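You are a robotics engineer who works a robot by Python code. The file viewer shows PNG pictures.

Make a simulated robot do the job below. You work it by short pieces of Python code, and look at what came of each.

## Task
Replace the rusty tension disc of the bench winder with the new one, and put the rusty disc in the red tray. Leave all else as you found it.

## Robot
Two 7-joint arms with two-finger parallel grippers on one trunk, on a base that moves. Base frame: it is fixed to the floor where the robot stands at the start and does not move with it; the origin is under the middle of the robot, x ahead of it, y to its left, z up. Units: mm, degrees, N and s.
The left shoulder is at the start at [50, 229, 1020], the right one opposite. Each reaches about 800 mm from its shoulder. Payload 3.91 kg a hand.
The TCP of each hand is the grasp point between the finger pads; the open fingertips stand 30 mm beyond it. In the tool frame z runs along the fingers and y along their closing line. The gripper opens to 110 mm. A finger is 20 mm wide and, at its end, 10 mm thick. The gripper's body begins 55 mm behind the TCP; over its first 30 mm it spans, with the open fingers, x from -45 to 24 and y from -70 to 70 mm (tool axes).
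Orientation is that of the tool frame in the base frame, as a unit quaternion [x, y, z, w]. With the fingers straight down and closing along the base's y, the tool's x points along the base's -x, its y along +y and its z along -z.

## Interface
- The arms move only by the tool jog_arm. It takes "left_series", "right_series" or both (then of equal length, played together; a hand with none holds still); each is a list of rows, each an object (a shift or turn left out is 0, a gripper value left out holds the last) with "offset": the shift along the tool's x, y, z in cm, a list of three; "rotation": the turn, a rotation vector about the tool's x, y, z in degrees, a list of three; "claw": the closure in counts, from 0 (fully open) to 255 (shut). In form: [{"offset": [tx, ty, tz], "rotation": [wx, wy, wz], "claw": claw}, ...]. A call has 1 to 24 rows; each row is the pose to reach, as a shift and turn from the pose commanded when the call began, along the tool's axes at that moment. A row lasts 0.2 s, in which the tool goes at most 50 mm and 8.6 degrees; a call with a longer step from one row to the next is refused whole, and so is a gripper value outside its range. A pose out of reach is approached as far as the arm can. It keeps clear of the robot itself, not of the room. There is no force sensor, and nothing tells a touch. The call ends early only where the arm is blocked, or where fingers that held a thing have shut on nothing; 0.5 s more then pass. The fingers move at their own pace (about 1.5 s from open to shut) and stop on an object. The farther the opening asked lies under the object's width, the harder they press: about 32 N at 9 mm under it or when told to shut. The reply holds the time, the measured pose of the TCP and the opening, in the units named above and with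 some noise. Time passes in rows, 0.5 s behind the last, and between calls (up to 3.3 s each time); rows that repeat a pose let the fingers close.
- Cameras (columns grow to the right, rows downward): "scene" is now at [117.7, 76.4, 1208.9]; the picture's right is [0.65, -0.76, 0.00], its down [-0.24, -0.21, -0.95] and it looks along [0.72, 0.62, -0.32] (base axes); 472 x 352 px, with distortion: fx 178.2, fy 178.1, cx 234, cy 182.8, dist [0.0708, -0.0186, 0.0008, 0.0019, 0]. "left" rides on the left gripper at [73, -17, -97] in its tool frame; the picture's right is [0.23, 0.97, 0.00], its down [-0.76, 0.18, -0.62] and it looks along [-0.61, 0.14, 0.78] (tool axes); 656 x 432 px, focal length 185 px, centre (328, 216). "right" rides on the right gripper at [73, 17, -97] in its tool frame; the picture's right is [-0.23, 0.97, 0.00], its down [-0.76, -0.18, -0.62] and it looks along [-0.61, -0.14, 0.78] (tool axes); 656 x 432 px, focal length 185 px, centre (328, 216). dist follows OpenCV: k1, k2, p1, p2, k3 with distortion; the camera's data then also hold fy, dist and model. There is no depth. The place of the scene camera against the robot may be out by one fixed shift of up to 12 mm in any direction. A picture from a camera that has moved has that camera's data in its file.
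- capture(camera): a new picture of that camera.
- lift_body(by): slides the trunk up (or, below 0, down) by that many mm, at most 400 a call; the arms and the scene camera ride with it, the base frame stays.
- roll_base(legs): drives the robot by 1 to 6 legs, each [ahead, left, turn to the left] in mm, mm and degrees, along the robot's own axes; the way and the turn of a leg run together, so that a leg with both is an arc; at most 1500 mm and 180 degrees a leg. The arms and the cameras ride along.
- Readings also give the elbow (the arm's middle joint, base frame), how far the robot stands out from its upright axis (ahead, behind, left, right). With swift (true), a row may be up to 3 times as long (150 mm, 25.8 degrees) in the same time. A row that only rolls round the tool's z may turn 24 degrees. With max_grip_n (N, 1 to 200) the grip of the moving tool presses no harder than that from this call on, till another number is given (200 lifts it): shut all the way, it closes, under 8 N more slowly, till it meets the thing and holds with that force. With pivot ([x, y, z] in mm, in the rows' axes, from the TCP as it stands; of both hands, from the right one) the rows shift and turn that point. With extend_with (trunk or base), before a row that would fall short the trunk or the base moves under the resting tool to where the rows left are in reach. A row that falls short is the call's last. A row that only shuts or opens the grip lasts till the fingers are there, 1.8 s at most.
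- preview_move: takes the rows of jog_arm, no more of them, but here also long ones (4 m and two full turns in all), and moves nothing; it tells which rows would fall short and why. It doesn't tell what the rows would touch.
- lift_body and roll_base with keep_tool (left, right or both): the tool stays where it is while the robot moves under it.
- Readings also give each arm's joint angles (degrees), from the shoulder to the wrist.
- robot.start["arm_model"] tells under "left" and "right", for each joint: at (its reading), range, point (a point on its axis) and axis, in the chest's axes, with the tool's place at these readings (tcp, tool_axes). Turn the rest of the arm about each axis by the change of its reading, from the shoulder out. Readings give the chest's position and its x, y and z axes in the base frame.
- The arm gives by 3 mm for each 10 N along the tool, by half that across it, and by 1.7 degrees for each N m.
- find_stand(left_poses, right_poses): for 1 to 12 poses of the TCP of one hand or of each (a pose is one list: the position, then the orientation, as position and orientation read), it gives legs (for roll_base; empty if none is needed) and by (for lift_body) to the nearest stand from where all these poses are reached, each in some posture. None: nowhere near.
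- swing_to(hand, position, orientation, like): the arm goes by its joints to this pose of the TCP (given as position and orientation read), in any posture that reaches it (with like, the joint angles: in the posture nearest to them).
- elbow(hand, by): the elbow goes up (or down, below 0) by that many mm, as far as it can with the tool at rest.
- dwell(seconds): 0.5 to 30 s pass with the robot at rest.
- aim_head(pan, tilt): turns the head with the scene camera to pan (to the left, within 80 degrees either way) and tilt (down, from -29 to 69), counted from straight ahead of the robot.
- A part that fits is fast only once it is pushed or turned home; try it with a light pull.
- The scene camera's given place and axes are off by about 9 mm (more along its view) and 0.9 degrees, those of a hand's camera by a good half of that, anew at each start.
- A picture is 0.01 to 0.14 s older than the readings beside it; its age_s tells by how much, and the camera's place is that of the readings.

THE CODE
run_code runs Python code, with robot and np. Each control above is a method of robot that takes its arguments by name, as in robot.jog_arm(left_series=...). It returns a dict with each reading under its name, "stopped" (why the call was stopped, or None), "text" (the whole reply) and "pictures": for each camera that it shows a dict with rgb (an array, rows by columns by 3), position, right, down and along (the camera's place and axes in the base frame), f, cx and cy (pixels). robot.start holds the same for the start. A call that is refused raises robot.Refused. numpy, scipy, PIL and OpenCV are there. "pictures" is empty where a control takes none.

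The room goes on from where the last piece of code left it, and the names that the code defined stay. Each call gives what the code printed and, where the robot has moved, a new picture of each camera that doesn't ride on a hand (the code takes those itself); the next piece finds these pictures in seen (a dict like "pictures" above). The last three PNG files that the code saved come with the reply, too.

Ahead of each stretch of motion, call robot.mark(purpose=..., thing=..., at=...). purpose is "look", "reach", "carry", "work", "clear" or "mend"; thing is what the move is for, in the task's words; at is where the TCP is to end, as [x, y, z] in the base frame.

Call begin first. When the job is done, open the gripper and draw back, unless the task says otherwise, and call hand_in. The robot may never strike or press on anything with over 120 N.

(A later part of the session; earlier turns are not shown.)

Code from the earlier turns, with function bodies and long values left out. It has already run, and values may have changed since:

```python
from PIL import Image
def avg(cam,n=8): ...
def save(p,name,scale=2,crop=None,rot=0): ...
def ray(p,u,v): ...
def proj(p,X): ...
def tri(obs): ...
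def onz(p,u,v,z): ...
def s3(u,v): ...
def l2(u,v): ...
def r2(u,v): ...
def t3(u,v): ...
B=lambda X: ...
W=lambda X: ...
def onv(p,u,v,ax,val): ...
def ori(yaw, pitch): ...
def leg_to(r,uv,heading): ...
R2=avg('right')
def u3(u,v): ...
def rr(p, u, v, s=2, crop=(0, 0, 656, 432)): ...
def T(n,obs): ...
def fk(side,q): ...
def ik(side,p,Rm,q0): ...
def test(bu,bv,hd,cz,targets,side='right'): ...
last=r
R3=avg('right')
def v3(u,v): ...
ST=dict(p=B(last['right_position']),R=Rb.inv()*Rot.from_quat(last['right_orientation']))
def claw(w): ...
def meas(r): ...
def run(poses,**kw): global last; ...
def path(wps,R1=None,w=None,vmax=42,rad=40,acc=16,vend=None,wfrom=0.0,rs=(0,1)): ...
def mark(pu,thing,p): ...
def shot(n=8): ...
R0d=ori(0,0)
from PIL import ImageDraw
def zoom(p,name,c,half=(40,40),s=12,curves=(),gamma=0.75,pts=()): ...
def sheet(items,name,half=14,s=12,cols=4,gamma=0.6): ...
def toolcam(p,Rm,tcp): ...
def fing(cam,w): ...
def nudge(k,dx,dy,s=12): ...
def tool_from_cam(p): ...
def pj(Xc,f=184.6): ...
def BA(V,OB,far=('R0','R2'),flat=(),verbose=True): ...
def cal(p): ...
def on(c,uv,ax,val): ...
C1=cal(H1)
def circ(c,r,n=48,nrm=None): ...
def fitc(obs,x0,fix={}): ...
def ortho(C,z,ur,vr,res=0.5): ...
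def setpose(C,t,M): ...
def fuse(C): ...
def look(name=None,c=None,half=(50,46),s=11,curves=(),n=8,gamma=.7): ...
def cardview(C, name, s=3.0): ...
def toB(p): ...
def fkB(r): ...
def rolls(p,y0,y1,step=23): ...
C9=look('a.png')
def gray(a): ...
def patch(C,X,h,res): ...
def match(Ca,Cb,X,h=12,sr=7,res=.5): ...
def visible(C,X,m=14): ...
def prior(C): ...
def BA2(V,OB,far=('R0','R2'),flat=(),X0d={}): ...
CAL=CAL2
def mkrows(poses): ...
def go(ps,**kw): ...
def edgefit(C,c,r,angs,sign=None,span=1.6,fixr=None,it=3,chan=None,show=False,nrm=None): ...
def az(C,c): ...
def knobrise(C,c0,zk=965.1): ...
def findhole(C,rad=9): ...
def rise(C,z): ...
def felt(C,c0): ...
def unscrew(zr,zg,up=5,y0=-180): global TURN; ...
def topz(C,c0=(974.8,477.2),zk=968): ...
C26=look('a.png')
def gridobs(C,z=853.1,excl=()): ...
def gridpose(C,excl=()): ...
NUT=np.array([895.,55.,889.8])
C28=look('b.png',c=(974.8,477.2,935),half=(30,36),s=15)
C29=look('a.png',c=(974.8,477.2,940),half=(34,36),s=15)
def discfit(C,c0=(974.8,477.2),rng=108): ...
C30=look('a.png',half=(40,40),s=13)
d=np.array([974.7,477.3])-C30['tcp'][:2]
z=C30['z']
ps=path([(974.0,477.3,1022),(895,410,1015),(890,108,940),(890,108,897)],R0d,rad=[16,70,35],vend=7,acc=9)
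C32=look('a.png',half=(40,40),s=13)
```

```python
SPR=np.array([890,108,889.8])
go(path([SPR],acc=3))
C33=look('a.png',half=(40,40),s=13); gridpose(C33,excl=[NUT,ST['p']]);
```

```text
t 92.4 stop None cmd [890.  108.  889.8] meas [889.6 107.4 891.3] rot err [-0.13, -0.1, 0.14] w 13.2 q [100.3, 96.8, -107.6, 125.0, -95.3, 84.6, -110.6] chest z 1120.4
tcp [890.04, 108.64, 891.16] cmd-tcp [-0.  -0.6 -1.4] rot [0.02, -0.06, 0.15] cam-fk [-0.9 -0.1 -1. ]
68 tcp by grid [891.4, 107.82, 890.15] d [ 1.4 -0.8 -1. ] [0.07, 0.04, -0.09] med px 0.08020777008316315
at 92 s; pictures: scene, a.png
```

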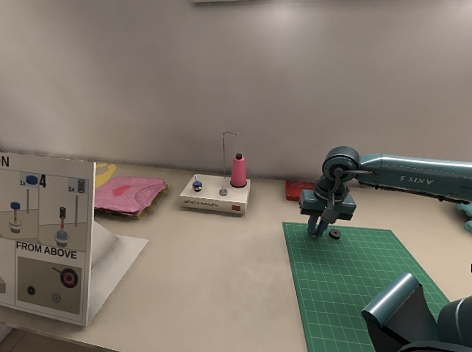

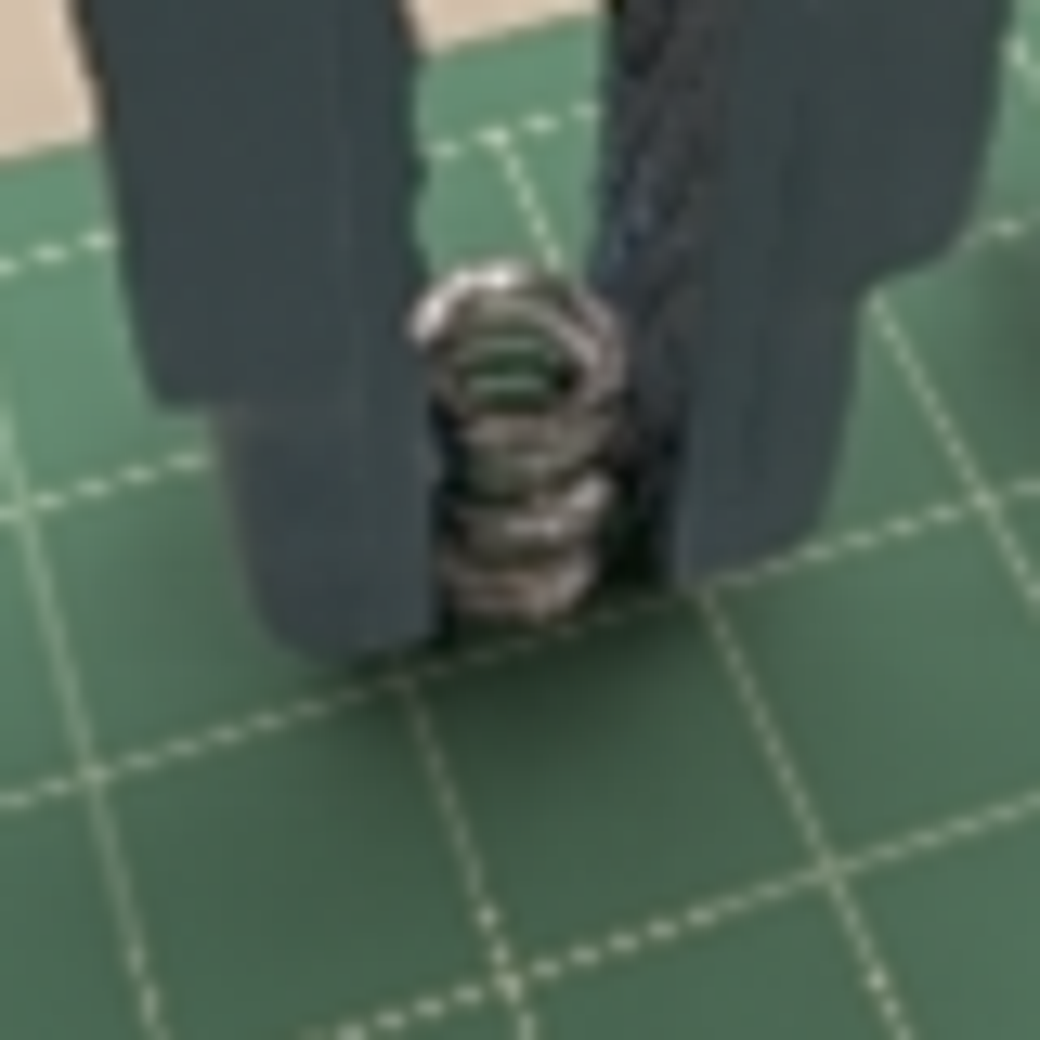

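```python
mark('clear','the spring of the bench winder',(890,108,940))
go([(SPR,R0d,33)])
C34=look('a.png',half=(40,40),s=13); gridpose(C34,excl=[NUT,ST['p']]);
mark('reach','the felt of the bench winder',(974.7,477.3,954))
ps=path([(890,108,945),(895,380,1008),(973.5,477.5,1012),(973.5,477.3,996)],R0d,rad=[28,80,14],vend=10)
go(ps)
C35=look('b.png',c=(974.8,477.2,940),half=(34,36),s=15); print(discfit(C35,rng=140)); save(C35,'c.png',2,rot=180)
```

```text
t 93.2 stop None cmd [890.  108.  889.8] meas [890.4 109.2 889.3] rot err [-0.13, -0.1, 0.14] w 33.3 q [100.2, 96.8, -107.7, 125.0, -95.5, 84.4, -110.5] chest z 1120.3
tcp [890.48, 108.9, 890.39] cmd-tcp [-0.5 -0.9 -0.6] rot [0.01, -0.09, 0.09] cam-fk [-0.3  0.5 -0.2]
68 tcp by grid [891.38, 107.78, 888.99] d [ 0.9 -1.1 -1.4] [0.07, 0.08, -0.04] med px 0.08874876177773672
t 96.6 stop None cmd [973.5 477.3 996. ] meas [972.1 477.2 996. ] rot err [-0.11, 0.02, 0.14] w 33.3 q [101.1, 21.3, -100.1, 52.5, -78.2, 91.5, -108.8] chest z 1120.5
tcp [972.51, 477.91, 995.83] cmd-tcp [ 1.  -0.6  0.2] rot [-0.0, -0.04, 0.16] cam-fk [-0.5 -1.3 -0.9]
[974.  476.7 921.7  16.5   0.1]
at 97 s; pictures: scene, a.png, b.png, c.png
```

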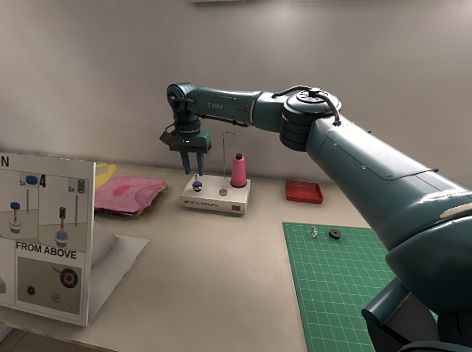

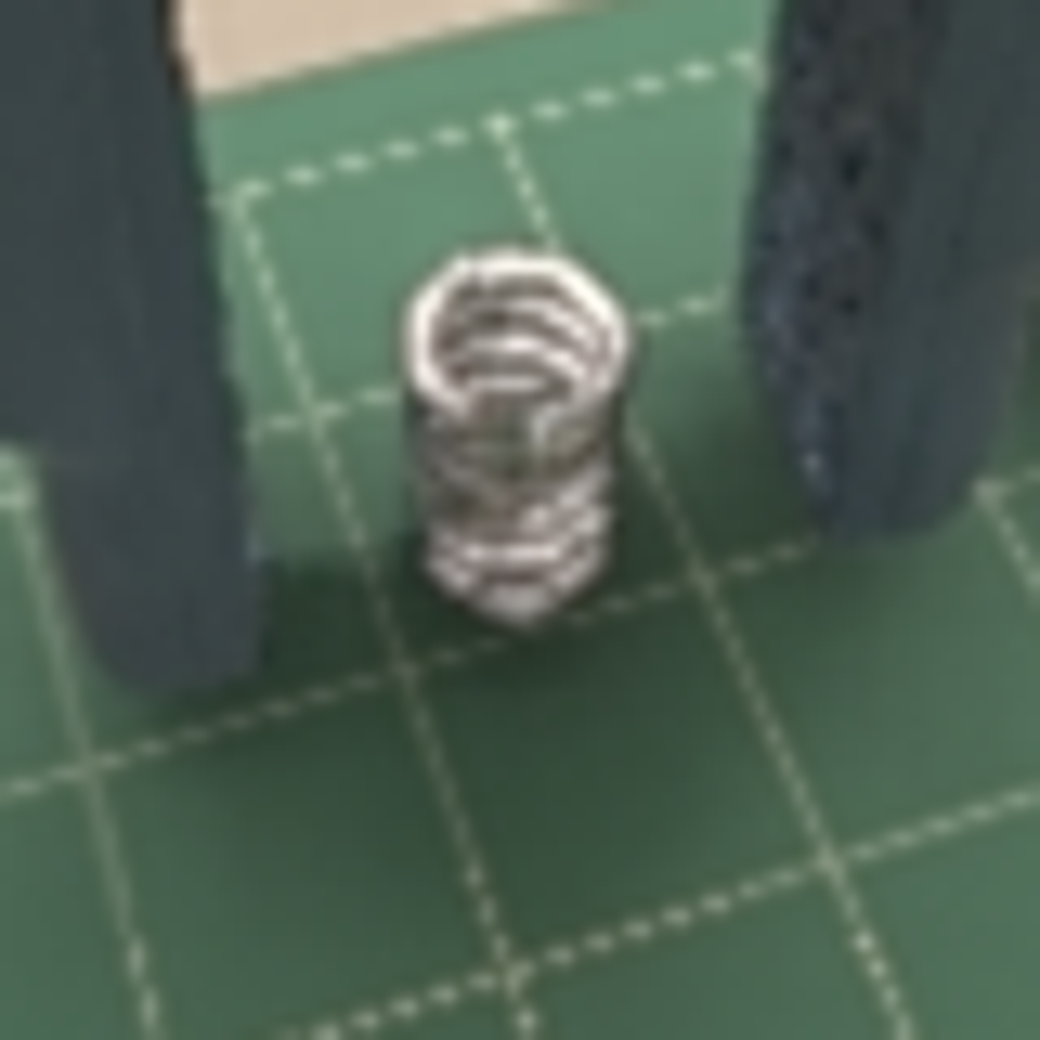

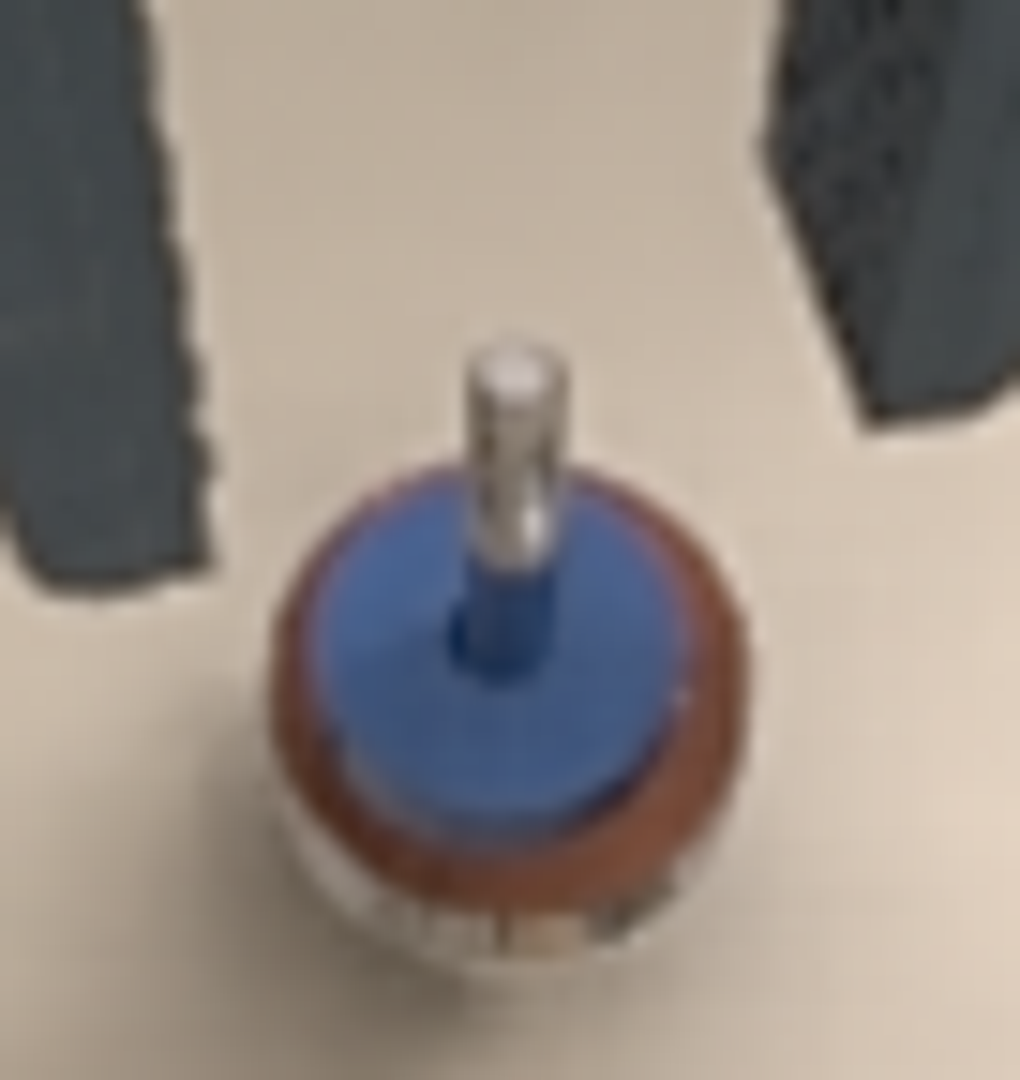

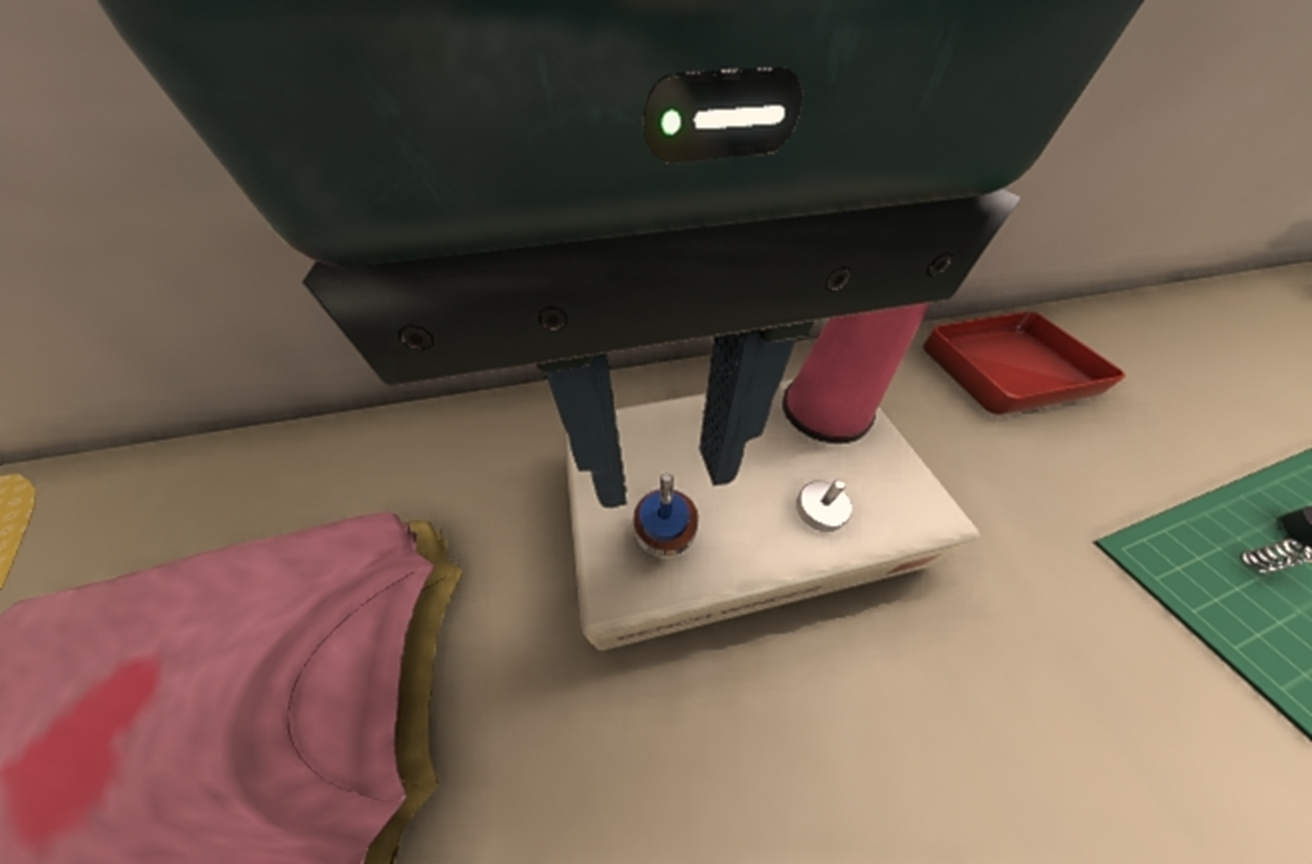

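```python
z=C35['z']
print('tip',on(C35,z(517,378),2,960),'felt top',fitc([(C35,z,[(310,635),(335,555),(400,492),(460,472),(590,482),(660,550),(685,640),(655,735),(585,797),(495,820),(400,790),(335,725)])],(975,477,928.5,12),{2:928.5}))
go(path([(974.3,477.0,985),(974.3,477.0,953)],rad=8,acc=9,vend=6))
C36=look('a.png',half=(44,44),s=12); print(discfit(C36,rng=55))
```

```text
tip [974.1 476.8 960. ] felt top ([973.94, 477.57, 928.5, 12.37], 0.2)
t 97.8 stop None cmd [974.3 477.  953. ] meas [974.6 477.  953. ] rot err [-0.13, -0.1, 0.14] w 33.3 q [97.2, 21.9, -100.9, 53.7, -79.8, 87.4, -108.2] chest z 1120.5
tcp [974.18, 478.26, 953.62] cmd-tcp [ 0.1 -1.3 -0.6] rot [-0.04, -0.01, 0.09] cam-fk [0.4 0.8 0.7]
[973.7 477.3 921.7  15.8   0. ]
at 98 s; pictures: scene, a.png
```

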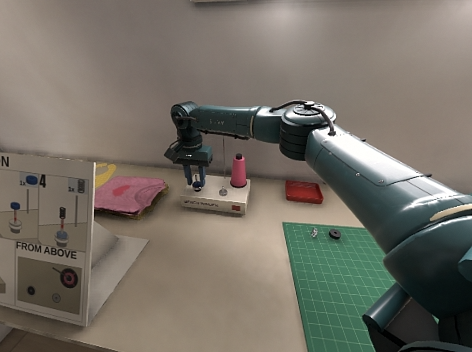

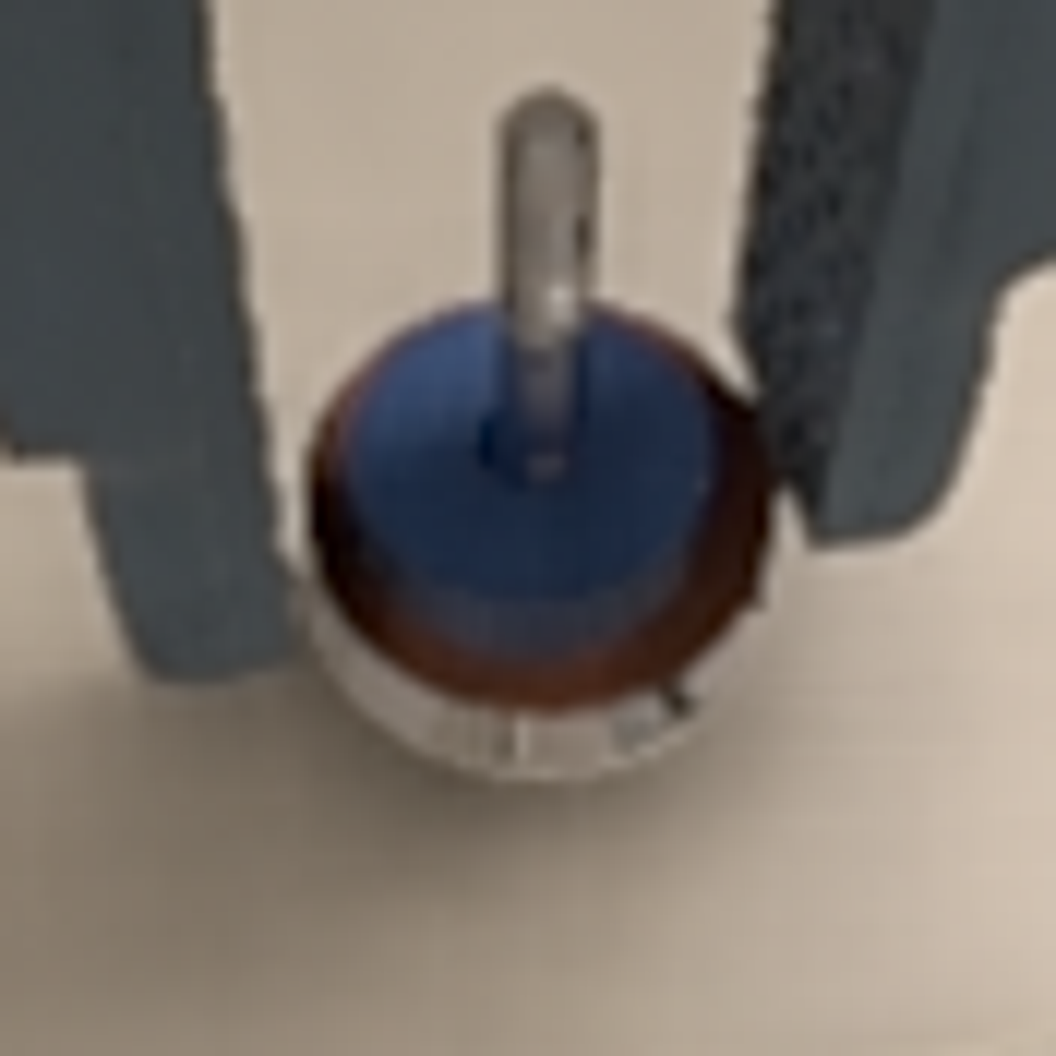

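```python
p=ST['p']+[0.1,-0.6,0]
go([(p,R0d,None),(p,R0d,0)],max_grip_n=10)
C37=look('a.png',half=(44,44),s=12)
def totool(C,X): return C['R'].inv().apply(np.array(X,float)-C['tcp'])
```

```text
t 98.9 stop None cmd [974.4 476.4 953. ] meas [974.3 476.5 952.7] rot err [-0.02, -0.11, 0.14] w 23.7 q [97.2, 22.1, -100.9, 53.9, -79.8, 87.4, -108.2] chest z 1120.5
tcp [974.37, 476.93, 953.49] cmd-tcp [ 0.  -0.5 -0.5] rot [-0.02, 0.0, 0.09] cam-fk [ 0.2 -0.4  0.9]
at 99 s; pictures: scene, a.png
```

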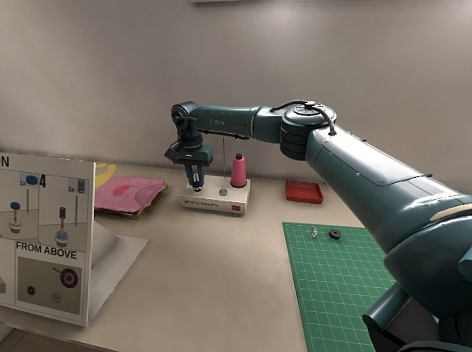

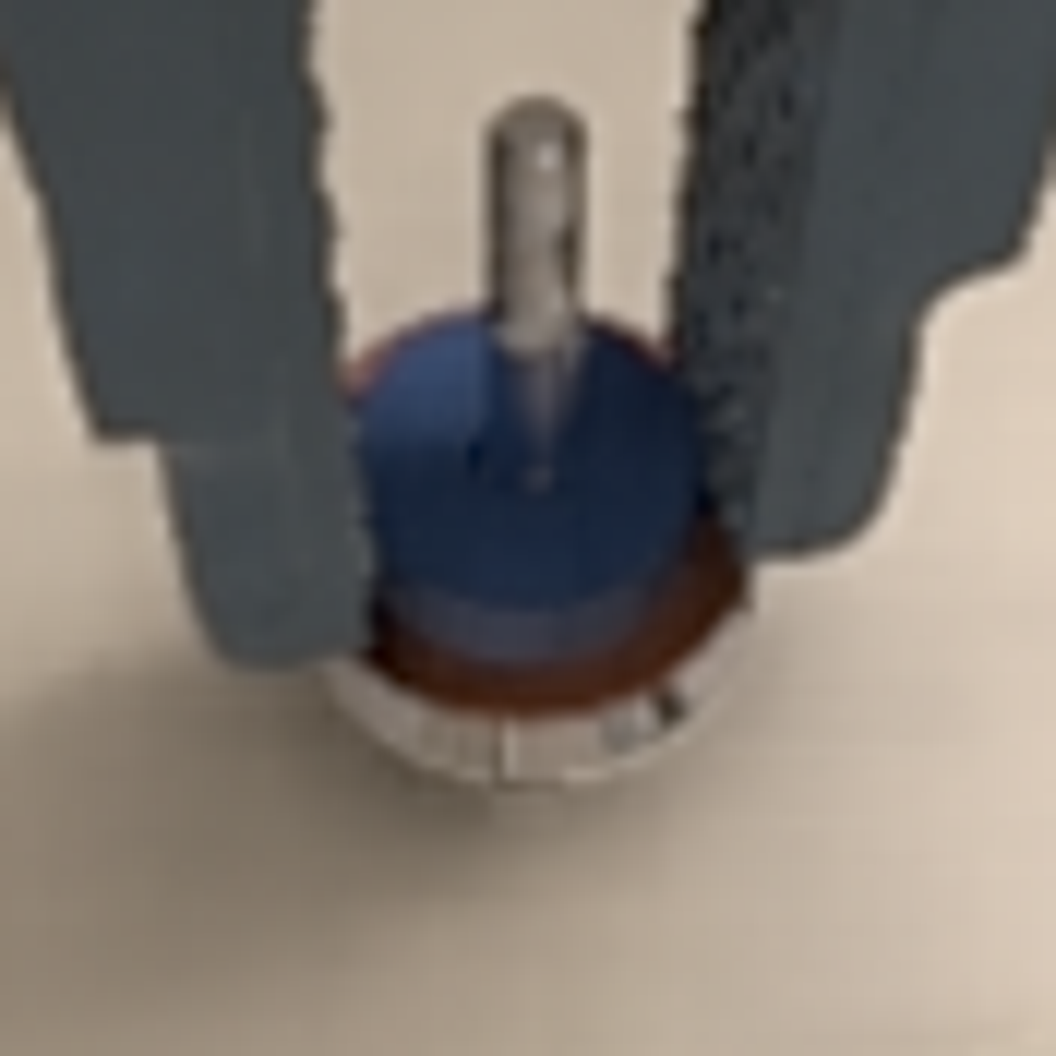

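```python
mark('carry','the felt of the bench winder',(885,158,887))
go(path([(974.6,476.8,1006)],vmax=14,acc=7,vend=12))
C38=look('a.png',half=(44,48),s=11); print(discfit(C38,rng=95))
```

```text
t 100.6 stop None cmd [ 974.6  476.8 1006. ] meas [ 972.3  477.9 1005.3] rot err [-0.02, -0.11, 0.14] w 23.4 q [101.6, 21.1, -99.2, 51.8, -78.5, 92.8, -109.1] chest z 1120.5
tcp [973.0, 477.91, 1005.56] cmd-tcp [ 1.6 -1.1  0.4] rot [-0.05, -0.03, 0.12] cam-fk [-0.9 -0.1  0.4]
[973.5 477.2 921.7  16.3   0.2]
at 101 s; pictures: scene, a.png
```

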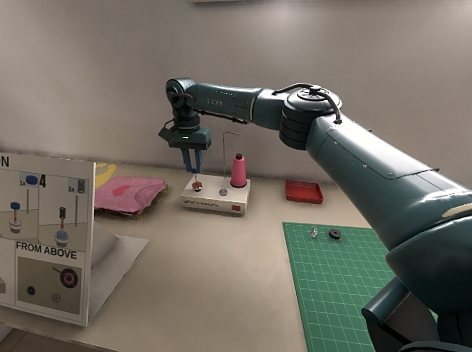

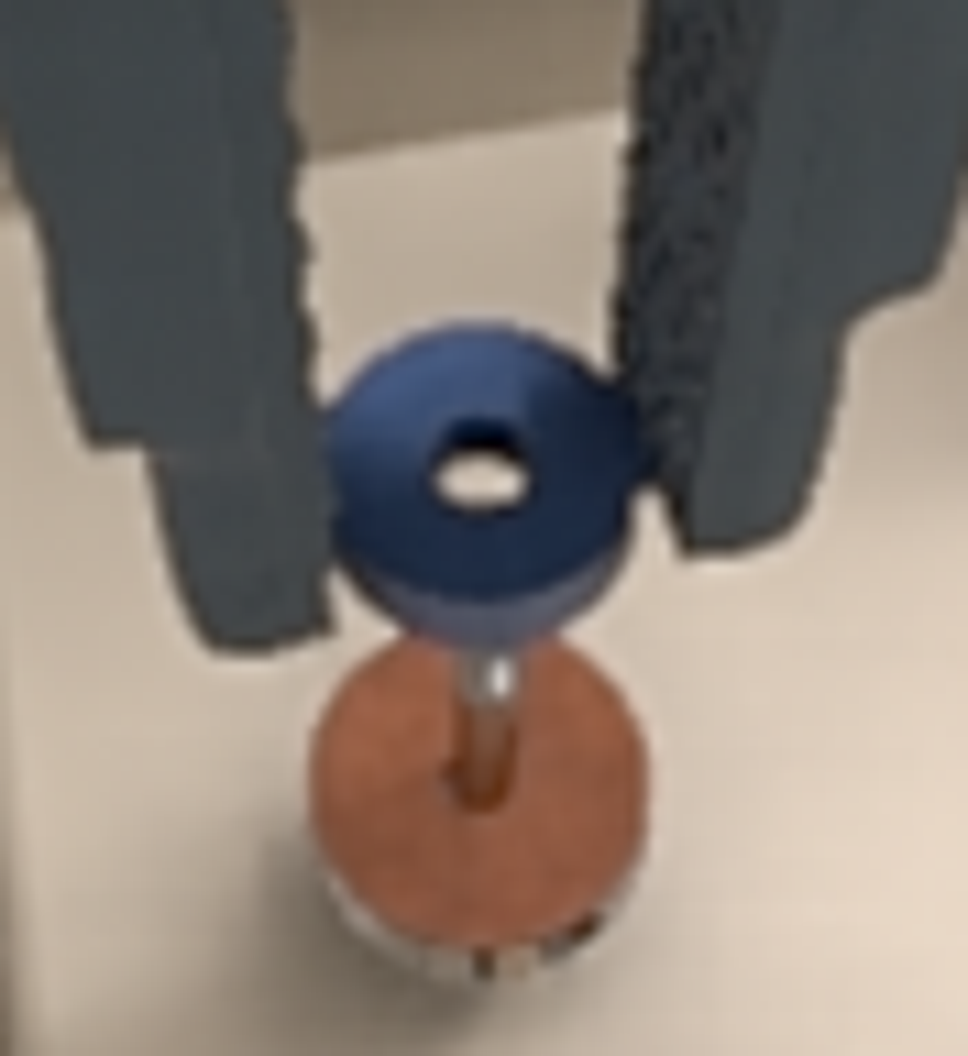

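```python
FEL=np.array([885,162,884.3])
ps=path([(895,410,1008),(885,162,935),FEL],R0d,rad=[70,35],vend=5)
go(ps)
C39=look('a.png',half=(44,44),s=12); gridpose(C39,excl=[NUT,SPR,ST['p']]);
```

```text
t 103.8 stop None cmd [885.  162.  884.3] meas [886.2 164.1 885.4] rot err [-0.02, -0.11, 0.14] w 23.4 q [98.9, 85.6, -108.5, 123.8, -94.9, 81.7, -100.7] chest z 1120.5
tcp [885.52, 164.67, 885.75] cmd-tcp [-0.5 -2.7 -1.4] rot [-0.07, -0.07, 0.09] cam-fk [1.  1.4 1.4]
66 tcp by grid [886.59, 163.75, 884.41] d [ 1.1 -0.9 -1.3] [0.04, 0.04, -0.04] med px 0.08395591211038322
at 104 s; pictures: scene, a.png
```

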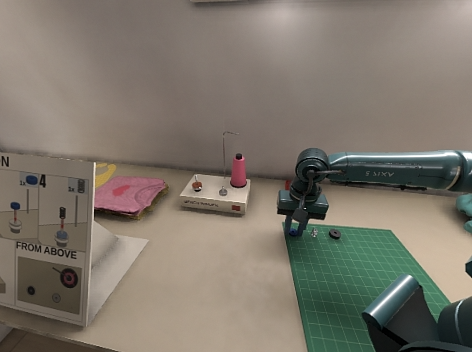

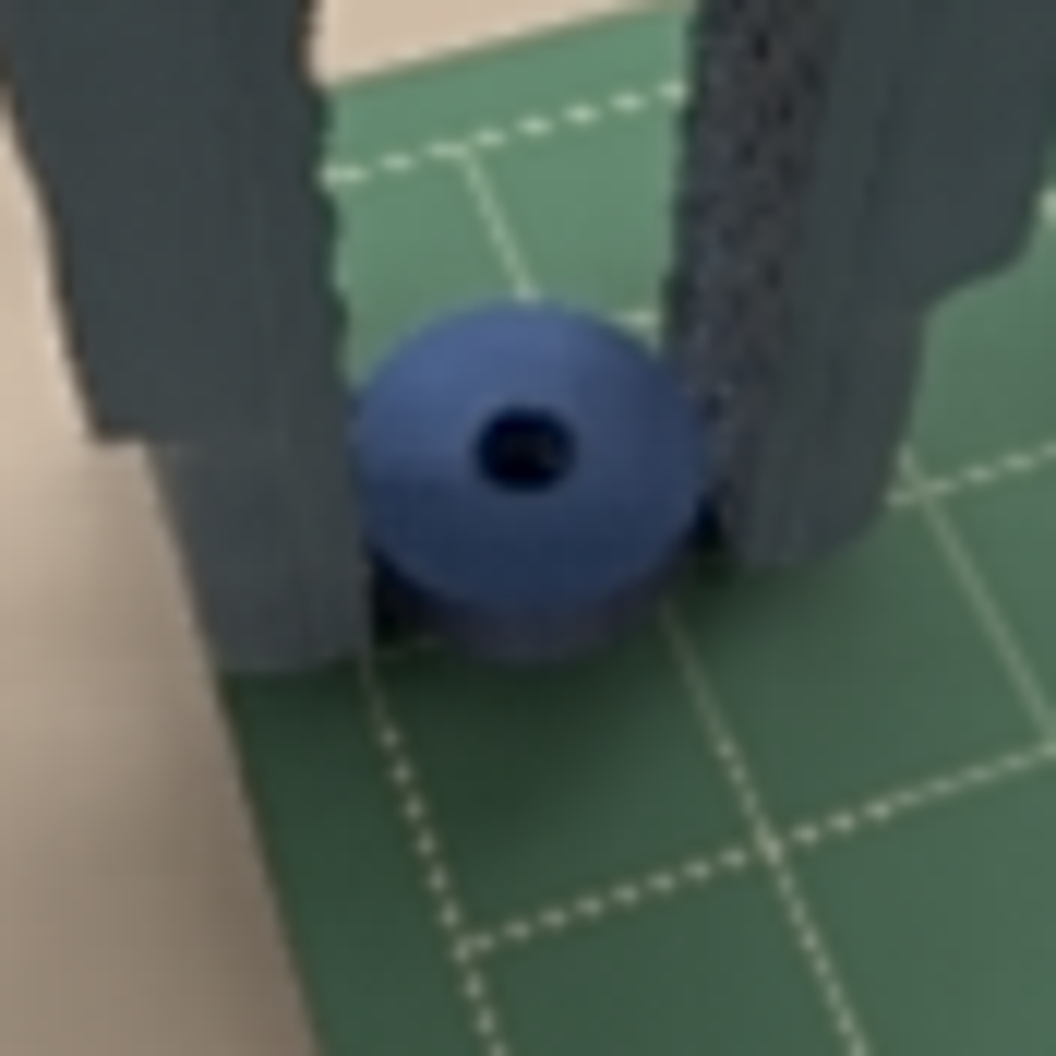

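```python
mark('clear','the felt of the bench winder',(885,162,930))
go([(FEL,R0d,33)])
C40=look('a.png',half=(44,44),s=12); gridpose(C40,excl=[NUT,SPR,ST['p']]);
mark('reach','the rusty tension disc',(974.3,477.3,948))
go(path([(885,162,935),(893,400,1003),(928,478,1003)],R0d,w=42,wfrom=.15,rad=[28,60]))
C41=look('b.png',c=(974.8,477.2,930),half=(30,32),s=16); print(discfit(C41,rng=140))
```

```text
t 104.4 stop None cmd [885.  162.  884.3] meas [884.3 163.3 884. ] rot err [-0.02, -0.11, 0.14] w 33.4 q [98.8, 85.6, -108.6, 123.8, -95.0, 81.5, -100.7] chest z 1120.4
tcp [884.65, 164.65, 884.49] cmd-tcp [ 0.3 -2.7 -0.2] rot [-0.04, -0.02, 0.11] cam-fk [-0.8  1.5  0.6]
66 tcp by grid [886.53, 163.8, 883.32] d [ 1.9 -0.9 -1.2] [0.01, -0.02, -0.04] med px 0.09332953047504589
t 107.4 stop None cmd [ 928.  478. 1003.] meas [ 928.7  479.  1001.2] rot err [0.0, 0.0, 0.14] w 41.2 q [102.5, 23.9, -99.1, 64.8, -78.0, 91.4, -99.1] chest z 1120.7
tcp [928.32, 479.55, 1001.31] cmd-tcp [-0.3 -1.6  1.7] rot [-0.07, 0.02, 0.14] cam-fk [-0.3  0.7  0.1]
[974.1 477.9 921.7  16.6   0.1]
at 107 s; pictures: scene, a.png, b.png
```

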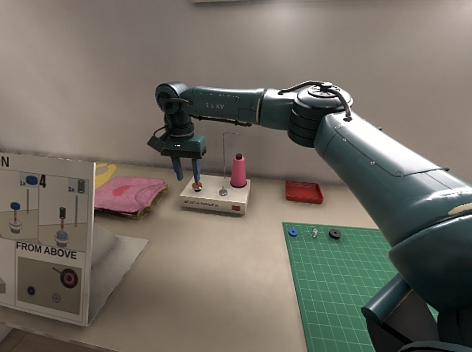

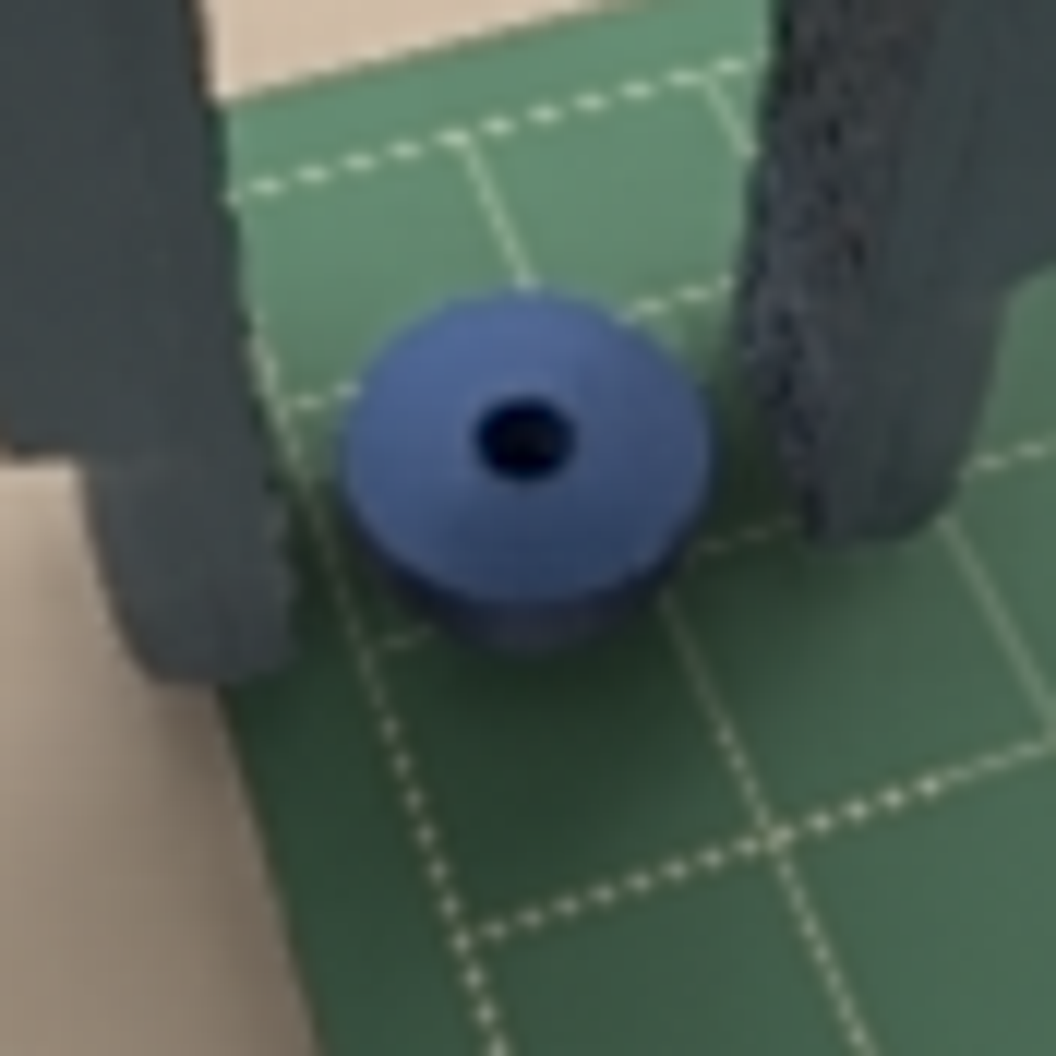

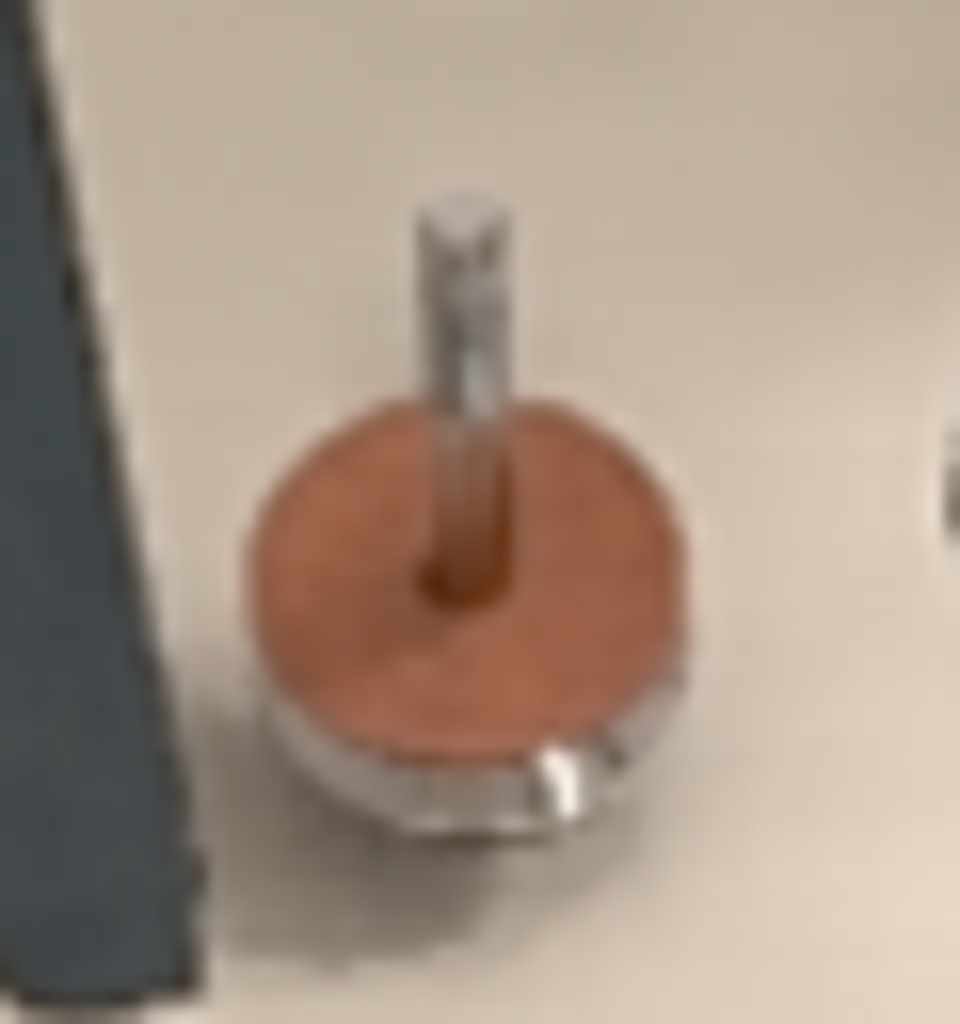

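```python
z=C41['z']
print('tip',on(C41,z(463,222),0,974.2),'front top',on(C41,z(465,750),0,974.1-16.3),'front low',on(C41,z(465,768),0,974.1-16.3),'lower',on(C41,z(465,820),0,974.2-16.3),on(C41,z(465,833),0,974.2-16.3))
go(path([(974.3,476.8,1005),(974.3,476.8,946.5)],rad=18,acc=10,vend=6))
C42=look('a.png',half=(44,48),s=11); print(discfit(C42,rng=150))
```

```text
tip [974.2 477.2 960.5] front top [957.8 481.5 924.4] front low [957.8 481.6 922. ] lower [957.9 481.7 914.7] [957.9 481.8 912.9]
t 109.2 stop None cmd [974.3 476.8 946.5] meas [974.3 476.4 946.9] rot err [-0.02, -0.11, 0.03] w 41.2 q [96.3, 22.1, -100.3, 54.1, -80.8, 87.0, -107.9] chest z 1120.7
tcp [973.6, 478.0, 947.37] cmd-tcp [ 0.7 -1.2 -0.9] rot [-0.04, -0.12, 0.1] cam-fk [-0.8  0.5  1.6]
[974.4 477.8 921.7  16.6   0.1]
at 109 s; pictures: scene, a.png
```

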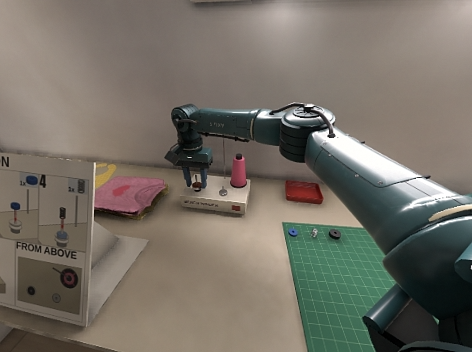

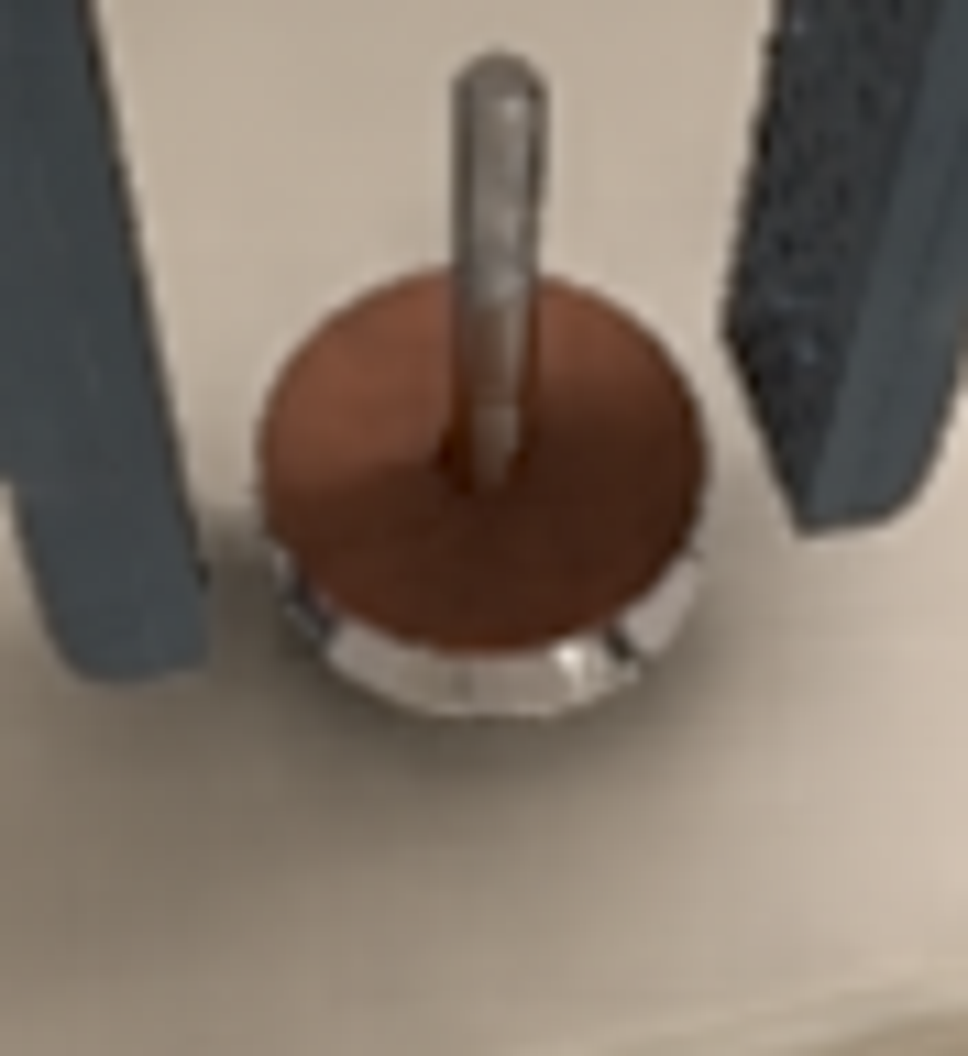

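```python
p=ST['p']+[0.4,-0.4,0]
go([(p,R0d,None),(p,R0d,0)],max_grip_n=14)
C43=look('a.png',half=(44,48),s=11)
if 30<last['right_gripper_width']<34:
    mark('carry','the rusty tension disc',(1075,120,890))
    go(path([(975.4,476.5,1006)],vmax=14,acc=7,vend=12))
    C44=look('b.png',half=(44,48),s=11); save(C44,'c.png',2,rot=180)
```

```text
t 110.3 stop None cmd [974.7 476.4 946.5] meas [974.8 477.2 947.4] rot err [-0.13, -0.1, 0.14] w 32.5 q [96.3, 22.0, -100.3, 53.8, -80.8, 87.1, -108.2] chest z 1120.7
tcp [974.63, 477.75, 947.51] cmd-tcp [ 0.1 -1.3 -1. ] rot [-0.11, -0.17, 0.17] cam-fk [ 0.1 -0.3  1.2]
t 111.9 stop None cmd [ 975.4  476.5 1006. ] meas [ 973.7  476.4 1003.7] rot err [-0.13, -0.1, 0.14] w 32.5 q [102.1, 21.0, -100.5, 51.6, -77.6, 92.3, -109.4] chest z 1120.9
tcp [974.74, 477.3, 1005.43] cmd-tcp [ 0.7 -0.8  0.6] rot [-0.14, -0.18, 0.13] cam-fk [0.3 0.1 1.4]
at 112 s; pictures: scene, a.png, b.png, c.png
```

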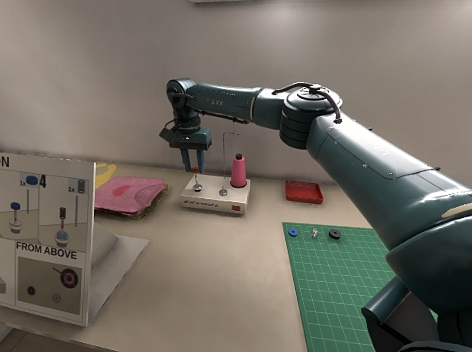

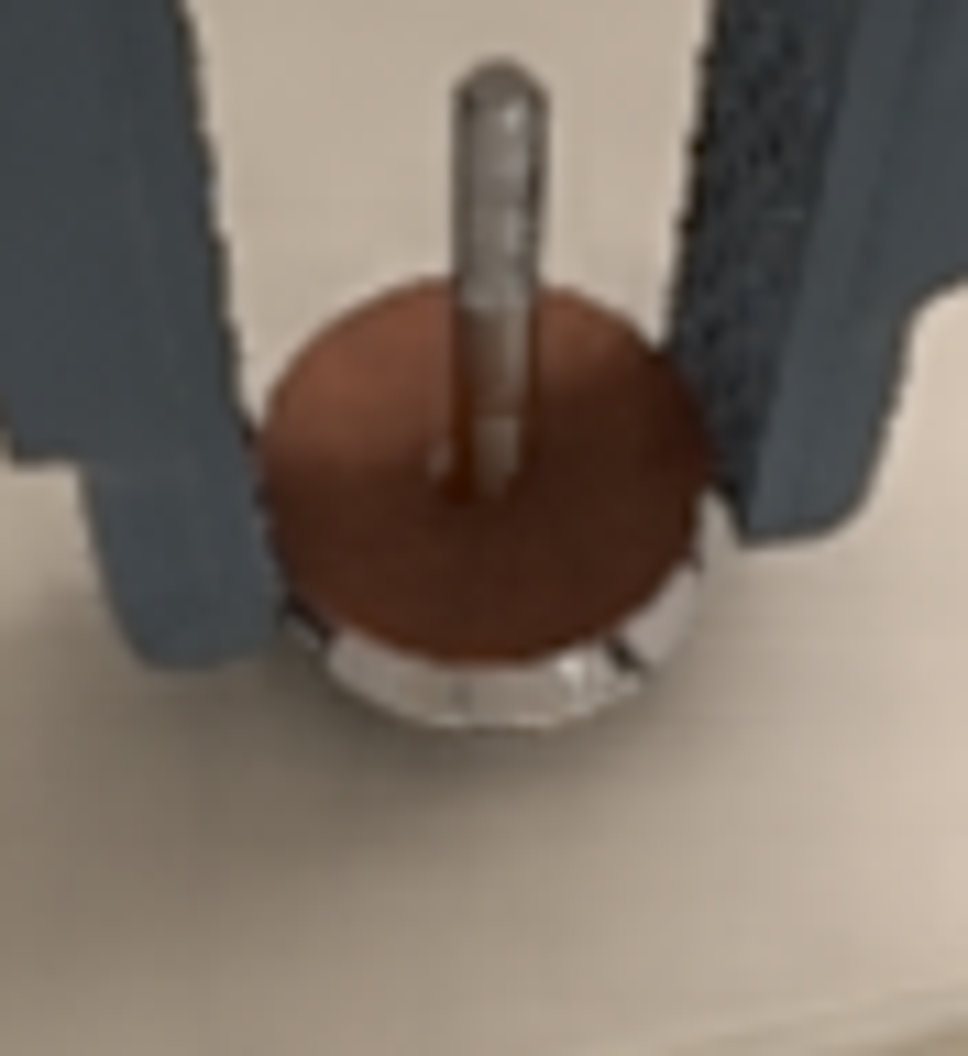

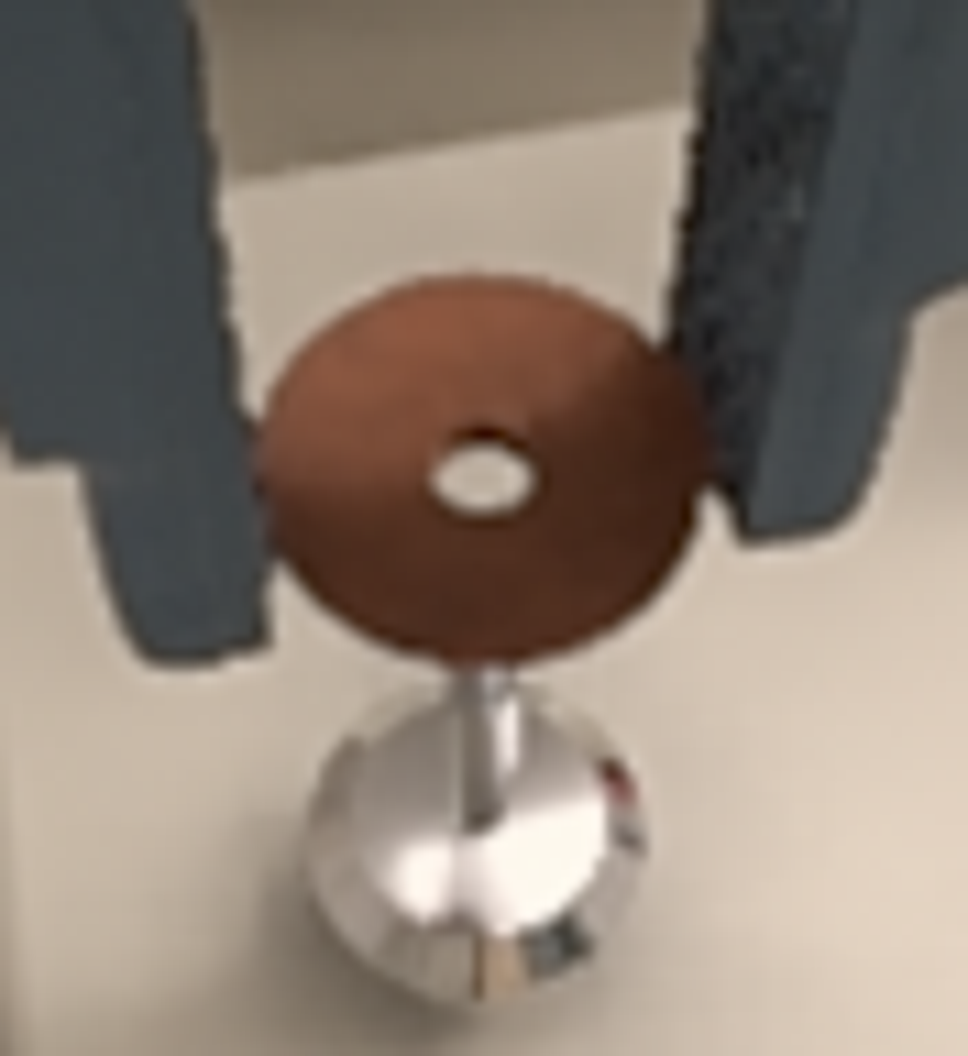

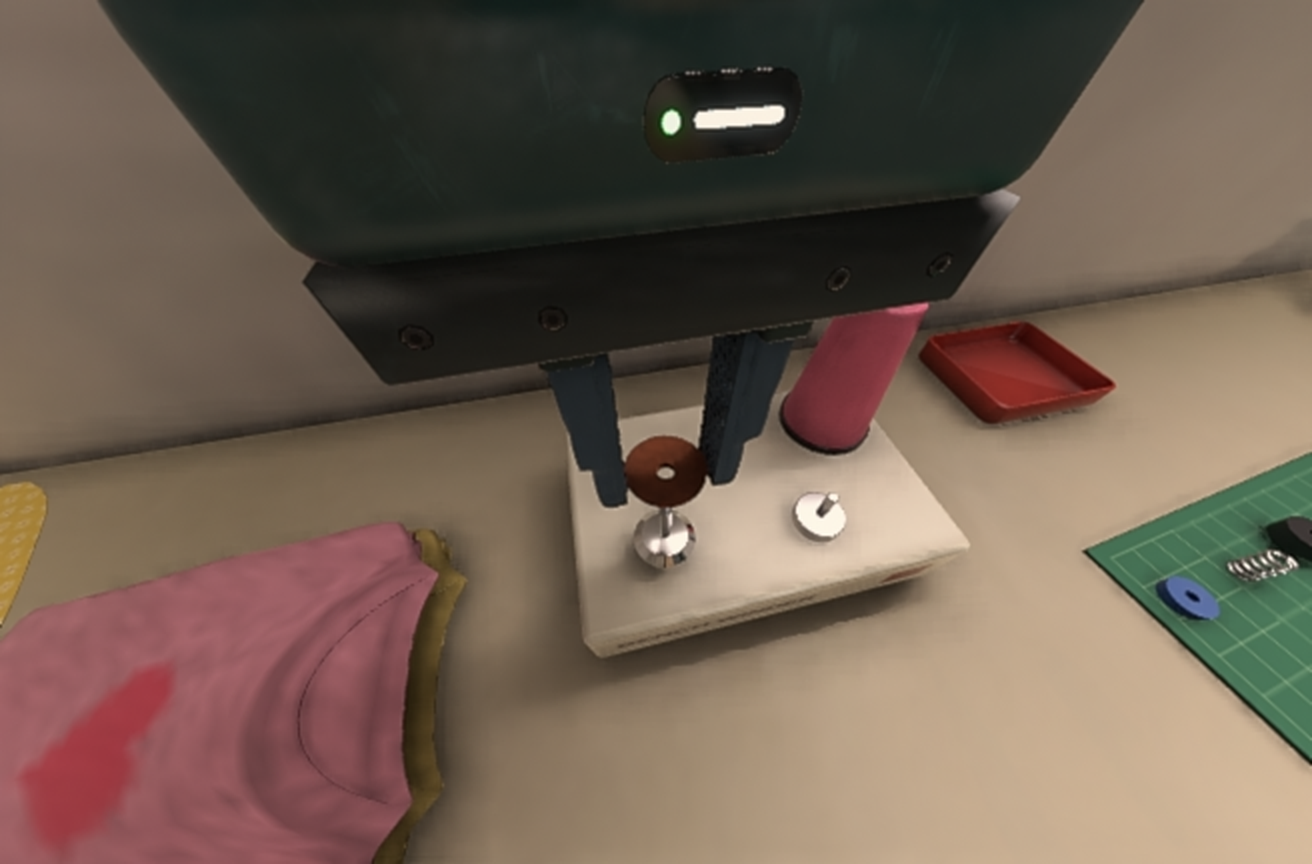

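```python
CR3=setpose(dict(rgb=R3['rgb'],cx=327.5,cy=215.5),*CAL['T']['R3']); CR2=setpose(dict(rgb=R2['rgb'],cx=327.5,cy=215.5),*CAL['T']['R2'])
print('FR rim',tri([(CR3,*rr(R3,1190,561)[1:]),(C44,*rr(C44,1115,385)[1:]),(C1,*rr(C1,1035,353)[1:])]))
print('wall',on(C44,rr(C44,0,472),2,850.5),on(C44,rr(C44,500,400),2,850.5),on(C44,rr(C44,1300,275),2,850.5),on(C26,rr(C26,200,262),2,850.5),on(CR3,rr(R3,1300,534),2,850.5))
def gridim(C,z,ur,vr,res=.4):
    im=Image.fromarray(np.clip(ortho(C,z,ur,vr,res)*1.3,0,255).astype('uint8')); d=ImageDraw.Draw(im)
    for u in range(int(np.ceil(ur[0]/20)*20),ur[1],20): y=(ur[1]-u)/res; d.line([(0,y),(8,y)],fill='blue'); d.text((10,y-5),str(u),fill='blue')
    for v in range(int(np.ceil(vr[0]/20)*20),vr[1],20): x=(vr[1]-v)/res; d.line([(x,0),(x,8)],fill='blue'); d.text((x-8,10),str(v),fill='blue')
    return np.asarray(im)
Image.fromarray(np.hstack([gridim(C,872,(980,1160),(30,220)) for C in (CR3,C1,C44)])).save('a.png')
print('spare',tri([(CR2,*rr(R2,1032,374)[1:]),(C9,*rr(C9,72,222)[1:])]))
print('cloth',on(C26,rr(C26,1115,265),2,851),on(C26,rr(C26,1060,205),2,851))
save(avg('scene'),'b.png',8,(120,50,300,200))
```

```text
FR rim (array([1035.1,   55.6,  873.5]), [0.4, 0.4, 0.5])
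wall [1176.   987.6  850.5] [1165.1  589.5  850.5] [1155.5 -414.   850.5] [1170.4  357.1  850.5] [1161.2  -97.3  850.5]
spare (array([ 774.5, -420.2,  871.4]), [1.6, 1.6])
cloth [1000.6 -310.4  851. ] [1099.1 -367.5  851. ]
at 112 s; pictures: a.png, b.png
```

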